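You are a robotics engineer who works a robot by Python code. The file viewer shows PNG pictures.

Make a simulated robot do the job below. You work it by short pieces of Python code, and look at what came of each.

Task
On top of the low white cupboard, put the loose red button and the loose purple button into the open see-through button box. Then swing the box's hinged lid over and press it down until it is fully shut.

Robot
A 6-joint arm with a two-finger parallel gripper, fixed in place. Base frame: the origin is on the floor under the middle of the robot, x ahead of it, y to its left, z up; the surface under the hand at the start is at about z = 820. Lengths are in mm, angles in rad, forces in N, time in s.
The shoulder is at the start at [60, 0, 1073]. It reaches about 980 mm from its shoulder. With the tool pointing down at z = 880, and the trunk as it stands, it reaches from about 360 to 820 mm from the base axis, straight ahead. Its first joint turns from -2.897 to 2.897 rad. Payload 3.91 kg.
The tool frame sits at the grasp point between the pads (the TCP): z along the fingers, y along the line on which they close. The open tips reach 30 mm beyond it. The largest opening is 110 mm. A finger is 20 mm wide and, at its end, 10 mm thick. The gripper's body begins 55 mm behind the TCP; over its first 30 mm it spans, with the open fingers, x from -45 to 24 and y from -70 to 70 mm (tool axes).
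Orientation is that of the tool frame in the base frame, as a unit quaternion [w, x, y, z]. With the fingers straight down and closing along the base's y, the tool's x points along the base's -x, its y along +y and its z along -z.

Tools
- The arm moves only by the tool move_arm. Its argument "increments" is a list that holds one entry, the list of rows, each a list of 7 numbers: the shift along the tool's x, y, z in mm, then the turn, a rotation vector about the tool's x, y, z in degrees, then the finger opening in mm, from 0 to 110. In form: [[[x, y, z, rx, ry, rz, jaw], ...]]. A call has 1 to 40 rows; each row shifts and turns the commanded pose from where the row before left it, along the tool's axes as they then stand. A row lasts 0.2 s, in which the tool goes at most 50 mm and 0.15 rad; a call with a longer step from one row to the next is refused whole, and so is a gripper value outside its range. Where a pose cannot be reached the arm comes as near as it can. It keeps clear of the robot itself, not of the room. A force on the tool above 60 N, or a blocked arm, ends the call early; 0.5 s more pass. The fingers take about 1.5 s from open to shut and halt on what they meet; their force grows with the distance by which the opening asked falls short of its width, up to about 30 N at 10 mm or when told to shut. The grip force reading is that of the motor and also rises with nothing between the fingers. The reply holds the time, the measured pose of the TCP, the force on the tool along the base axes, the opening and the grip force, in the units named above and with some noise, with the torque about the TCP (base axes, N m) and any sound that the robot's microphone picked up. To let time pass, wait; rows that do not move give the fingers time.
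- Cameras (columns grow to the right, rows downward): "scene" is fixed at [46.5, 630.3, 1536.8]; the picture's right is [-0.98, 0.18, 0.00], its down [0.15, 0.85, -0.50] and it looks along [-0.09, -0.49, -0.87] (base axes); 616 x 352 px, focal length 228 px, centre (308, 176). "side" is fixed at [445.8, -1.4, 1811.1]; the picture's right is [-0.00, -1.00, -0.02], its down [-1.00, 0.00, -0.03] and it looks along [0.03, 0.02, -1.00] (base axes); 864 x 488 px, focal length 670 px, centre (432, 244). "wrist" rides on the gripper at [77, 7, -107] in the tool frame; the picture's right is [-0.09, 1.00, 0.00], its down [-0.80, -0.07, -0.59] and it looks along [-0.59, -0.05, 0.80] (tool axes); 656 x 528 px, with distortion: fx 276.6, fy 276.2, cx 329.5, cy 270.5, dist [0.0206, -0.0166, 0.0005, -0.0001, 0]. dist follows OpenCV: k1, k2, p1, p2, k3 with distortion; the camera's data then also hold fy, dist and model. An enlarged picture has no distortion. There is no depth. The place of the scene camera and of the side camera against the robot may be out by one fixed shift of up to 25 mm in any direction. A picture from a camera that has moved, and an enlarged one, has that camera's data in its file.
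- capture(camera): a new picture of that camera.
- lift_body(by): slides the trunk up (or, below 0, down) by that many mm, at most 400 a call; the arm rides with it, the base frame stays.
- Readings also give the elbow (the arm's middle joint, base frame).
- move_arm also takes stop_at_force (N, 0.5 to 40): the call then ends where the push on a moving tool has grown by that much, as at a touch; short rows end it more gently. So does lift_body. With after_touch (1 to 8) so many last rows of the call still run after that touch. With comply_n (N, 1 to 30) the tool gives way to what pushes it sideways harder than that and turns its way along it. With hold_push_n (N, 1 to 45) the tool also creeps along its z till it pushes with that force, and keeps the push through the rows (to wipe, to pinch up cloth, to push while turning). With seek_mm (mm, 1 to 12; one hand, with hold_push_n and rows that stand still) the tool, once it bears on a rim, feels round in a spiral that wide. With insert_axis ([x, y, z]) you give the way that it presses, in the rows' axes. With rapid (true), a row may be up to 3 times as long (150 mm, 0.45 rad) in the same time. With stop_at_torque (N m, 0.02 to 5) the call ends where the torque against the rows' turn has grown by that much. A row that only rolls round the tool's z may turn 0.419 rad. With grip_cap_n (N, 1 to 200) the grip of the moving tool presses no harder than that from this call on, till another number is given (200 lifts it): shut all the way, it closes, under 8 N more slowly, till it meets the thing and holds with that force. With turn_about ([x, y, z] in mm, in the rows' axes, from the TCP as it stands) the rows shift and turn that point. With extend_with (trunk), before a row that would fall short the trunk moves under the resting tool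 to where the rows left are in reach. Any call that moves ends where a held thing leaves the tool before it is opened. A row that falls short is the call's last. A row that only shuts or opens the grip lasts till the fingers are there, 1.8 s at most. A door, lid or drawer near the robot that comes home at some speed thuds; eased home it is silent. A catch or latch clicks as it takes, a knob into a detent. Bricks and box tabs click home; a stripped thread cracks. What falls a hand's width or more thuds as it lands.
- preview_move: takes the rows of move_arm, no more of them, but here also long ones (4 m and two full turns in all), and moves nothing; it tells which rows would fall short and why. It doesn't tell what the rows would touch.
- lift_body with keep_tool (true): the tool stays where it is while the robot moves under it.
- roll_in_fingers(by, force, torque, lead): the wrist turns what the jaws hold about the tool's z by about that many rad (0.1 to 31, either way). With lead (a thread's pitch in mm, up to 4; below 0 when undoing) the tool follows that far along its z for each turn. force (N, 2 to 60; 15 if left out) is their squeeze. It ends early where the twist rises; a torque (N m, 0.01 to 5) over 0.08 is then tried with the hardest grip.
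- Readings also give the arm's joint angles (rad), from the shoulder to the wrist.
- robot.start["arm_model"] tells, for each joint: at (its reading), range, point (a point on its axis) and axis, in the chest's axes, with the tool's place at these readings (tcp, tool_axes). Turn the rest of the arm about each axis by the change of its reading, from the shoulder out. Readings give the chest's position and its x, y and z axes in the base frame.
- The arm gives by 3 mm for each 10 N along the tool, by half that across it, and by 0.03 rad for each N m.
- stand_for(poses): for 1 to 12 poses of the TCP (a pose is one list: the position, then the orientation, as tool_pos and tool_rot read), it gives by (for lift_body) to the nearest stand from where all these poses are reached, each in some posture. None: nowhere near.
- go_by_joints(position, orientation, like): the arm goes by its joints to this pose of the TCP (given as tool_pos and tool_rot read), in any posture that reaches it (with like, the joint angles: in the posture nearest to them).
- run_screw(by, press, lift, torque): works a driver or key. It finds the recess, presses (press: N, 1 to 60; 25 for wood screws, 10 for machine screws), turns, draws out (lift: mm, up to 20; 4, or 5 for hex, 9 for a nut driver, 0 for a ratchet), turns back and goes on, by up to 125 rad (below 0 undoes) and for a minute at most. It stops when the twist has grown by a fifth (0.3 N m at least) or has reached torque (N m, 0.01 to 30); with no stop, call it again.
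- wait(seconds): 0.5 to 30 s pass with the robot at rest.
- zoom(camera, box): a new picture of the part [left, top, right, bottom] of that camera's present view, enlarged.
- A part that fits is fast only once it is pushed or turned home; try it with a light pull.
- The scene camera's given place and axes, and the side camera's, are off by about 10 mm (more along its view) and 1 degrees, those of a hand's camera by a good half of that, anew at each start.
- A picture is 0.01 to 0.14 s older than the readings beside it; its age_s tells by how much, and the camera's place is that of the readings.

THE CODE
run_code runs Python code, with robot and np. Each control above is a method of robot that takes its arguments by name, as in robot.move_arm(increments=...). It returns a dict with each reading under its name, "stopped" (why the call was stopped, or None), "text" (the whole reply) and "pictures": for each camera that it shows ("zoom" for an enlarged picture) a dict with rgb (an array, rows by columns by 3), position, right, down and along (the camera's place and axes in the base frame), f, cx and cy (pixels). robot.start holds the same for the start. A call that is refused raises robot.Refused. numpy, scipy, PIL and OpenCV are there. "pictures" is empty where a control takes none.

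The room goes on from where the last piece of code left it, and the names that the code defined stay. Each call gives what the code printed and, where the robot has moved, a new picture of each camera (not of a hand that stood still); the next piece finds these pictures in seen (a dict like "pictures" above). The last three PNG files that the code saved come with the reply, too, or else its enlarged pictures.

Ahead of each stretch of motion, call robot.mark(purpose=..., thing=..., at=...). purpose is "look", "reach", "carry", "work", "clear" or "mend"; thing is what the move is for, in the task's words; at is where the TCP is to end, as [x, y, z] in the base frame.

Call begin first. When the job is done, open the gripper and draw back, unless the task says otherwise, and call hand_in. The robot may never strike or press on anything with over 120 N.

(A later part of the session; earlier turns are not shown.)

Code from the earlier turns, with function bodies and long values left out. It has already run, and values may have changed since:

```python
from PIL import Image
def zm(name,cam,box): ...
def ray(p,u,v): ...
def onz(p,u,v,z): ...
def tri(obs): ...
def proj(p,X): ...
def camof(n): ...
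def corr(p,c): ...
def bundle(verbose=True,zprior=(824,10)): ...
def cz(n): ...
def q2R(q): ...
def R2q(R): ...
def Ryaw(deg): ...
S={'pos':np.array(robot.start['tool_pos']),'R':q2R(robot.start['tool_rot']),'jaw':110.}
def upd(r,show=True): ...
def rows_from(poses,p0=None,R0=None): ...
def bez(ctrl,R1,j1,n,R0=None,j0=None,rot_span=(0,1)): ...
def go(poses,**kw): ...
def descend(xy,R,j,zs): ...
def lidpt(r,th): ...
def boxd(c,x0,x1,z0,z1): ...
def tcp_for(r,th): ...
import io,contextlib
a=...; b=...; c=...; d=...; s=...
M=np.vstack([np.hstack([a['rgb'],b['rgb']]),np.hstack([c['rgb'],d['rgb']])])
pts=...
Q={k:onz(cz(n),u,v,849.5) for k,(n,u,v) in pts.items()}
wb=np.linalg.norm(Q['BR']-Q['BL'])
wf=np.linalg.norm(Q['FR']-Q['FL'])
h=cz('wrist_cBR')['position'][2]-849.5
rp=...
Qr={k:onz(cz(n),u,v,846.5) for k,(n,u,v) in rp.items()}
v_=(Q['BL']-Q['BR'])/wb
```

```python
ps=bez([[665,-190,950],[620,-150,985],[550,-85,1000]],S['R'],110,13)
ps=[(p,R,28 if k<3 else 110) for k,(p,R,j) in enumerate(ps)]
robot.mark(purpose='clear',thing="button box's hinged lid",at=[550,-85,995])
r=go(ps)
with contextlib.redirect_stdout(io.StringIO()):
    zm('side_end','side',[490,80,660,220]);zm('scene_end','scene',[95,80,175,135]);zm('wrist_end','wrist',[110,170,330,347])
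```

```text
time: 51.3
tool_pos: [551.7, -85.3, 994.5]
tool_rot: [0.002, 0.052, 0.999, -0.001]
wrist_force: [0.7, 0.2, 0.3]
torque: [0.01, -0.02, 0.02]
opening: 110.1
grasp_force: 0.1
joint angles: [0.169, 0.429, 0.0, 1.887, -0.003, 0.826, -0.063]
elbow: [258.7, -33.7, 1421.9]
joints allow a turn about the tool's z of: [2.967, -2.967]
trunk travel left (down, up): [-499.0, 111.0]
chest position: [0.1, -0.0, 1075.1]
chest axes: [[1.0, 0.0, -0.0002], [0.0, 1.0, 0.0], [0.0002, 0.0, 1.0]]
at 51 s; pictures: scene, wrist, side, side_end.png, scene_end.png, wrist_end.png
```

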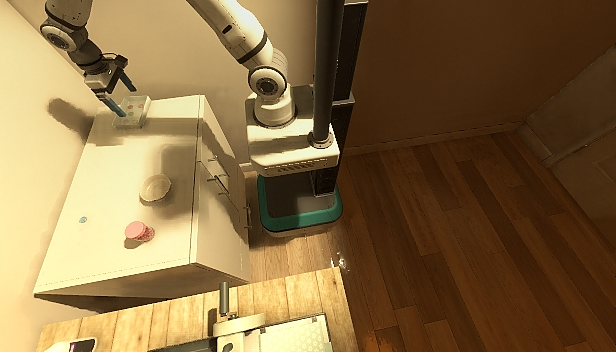

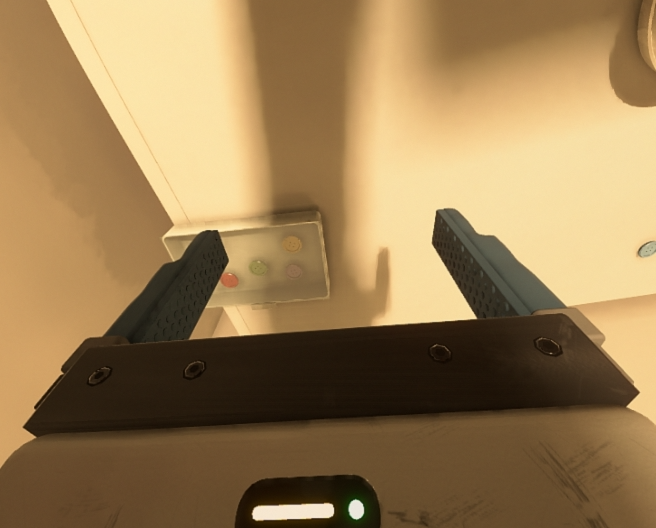

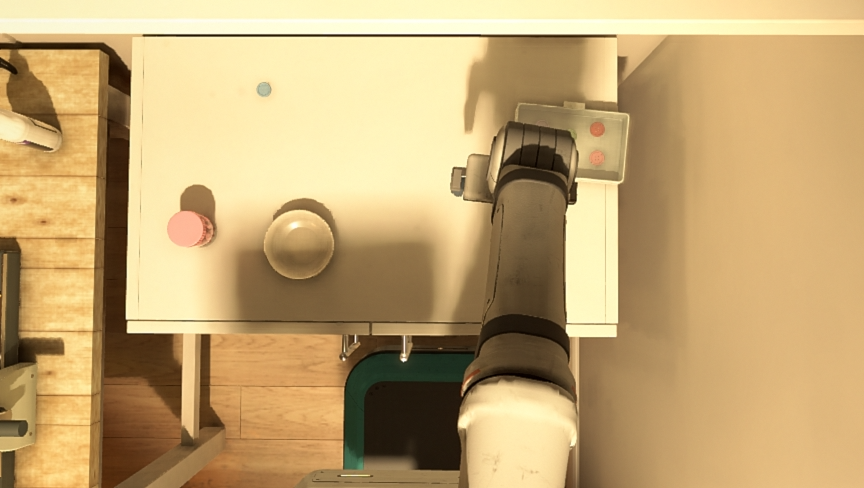

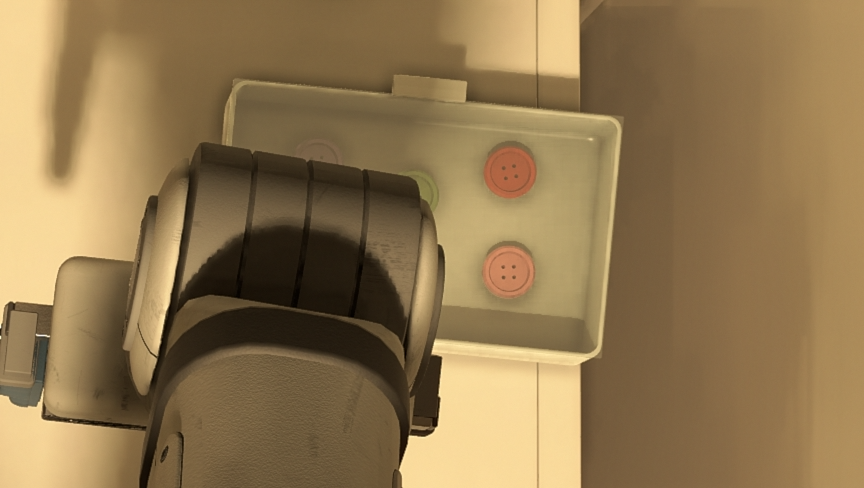

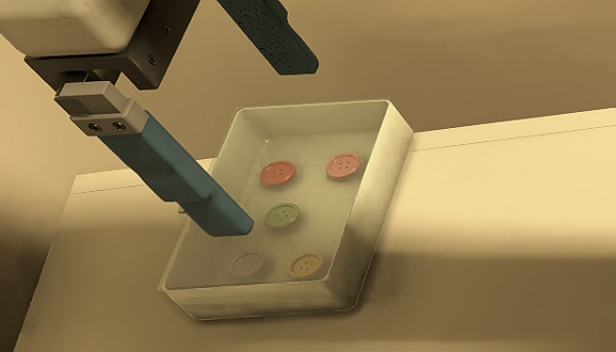

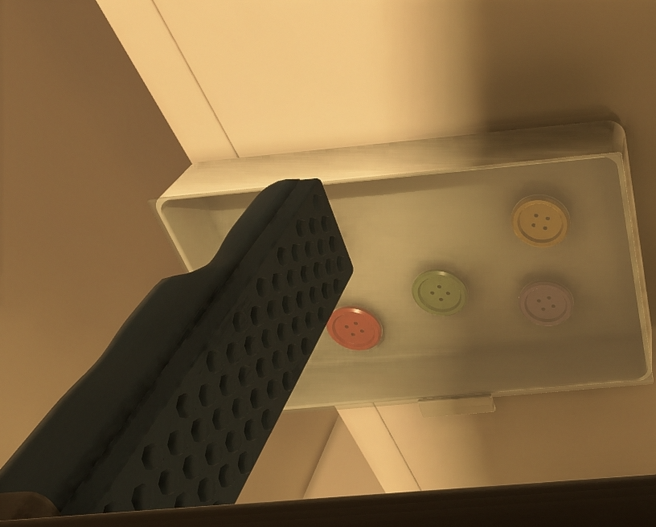

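Request:
hand_in()

```text
Handed in.
```

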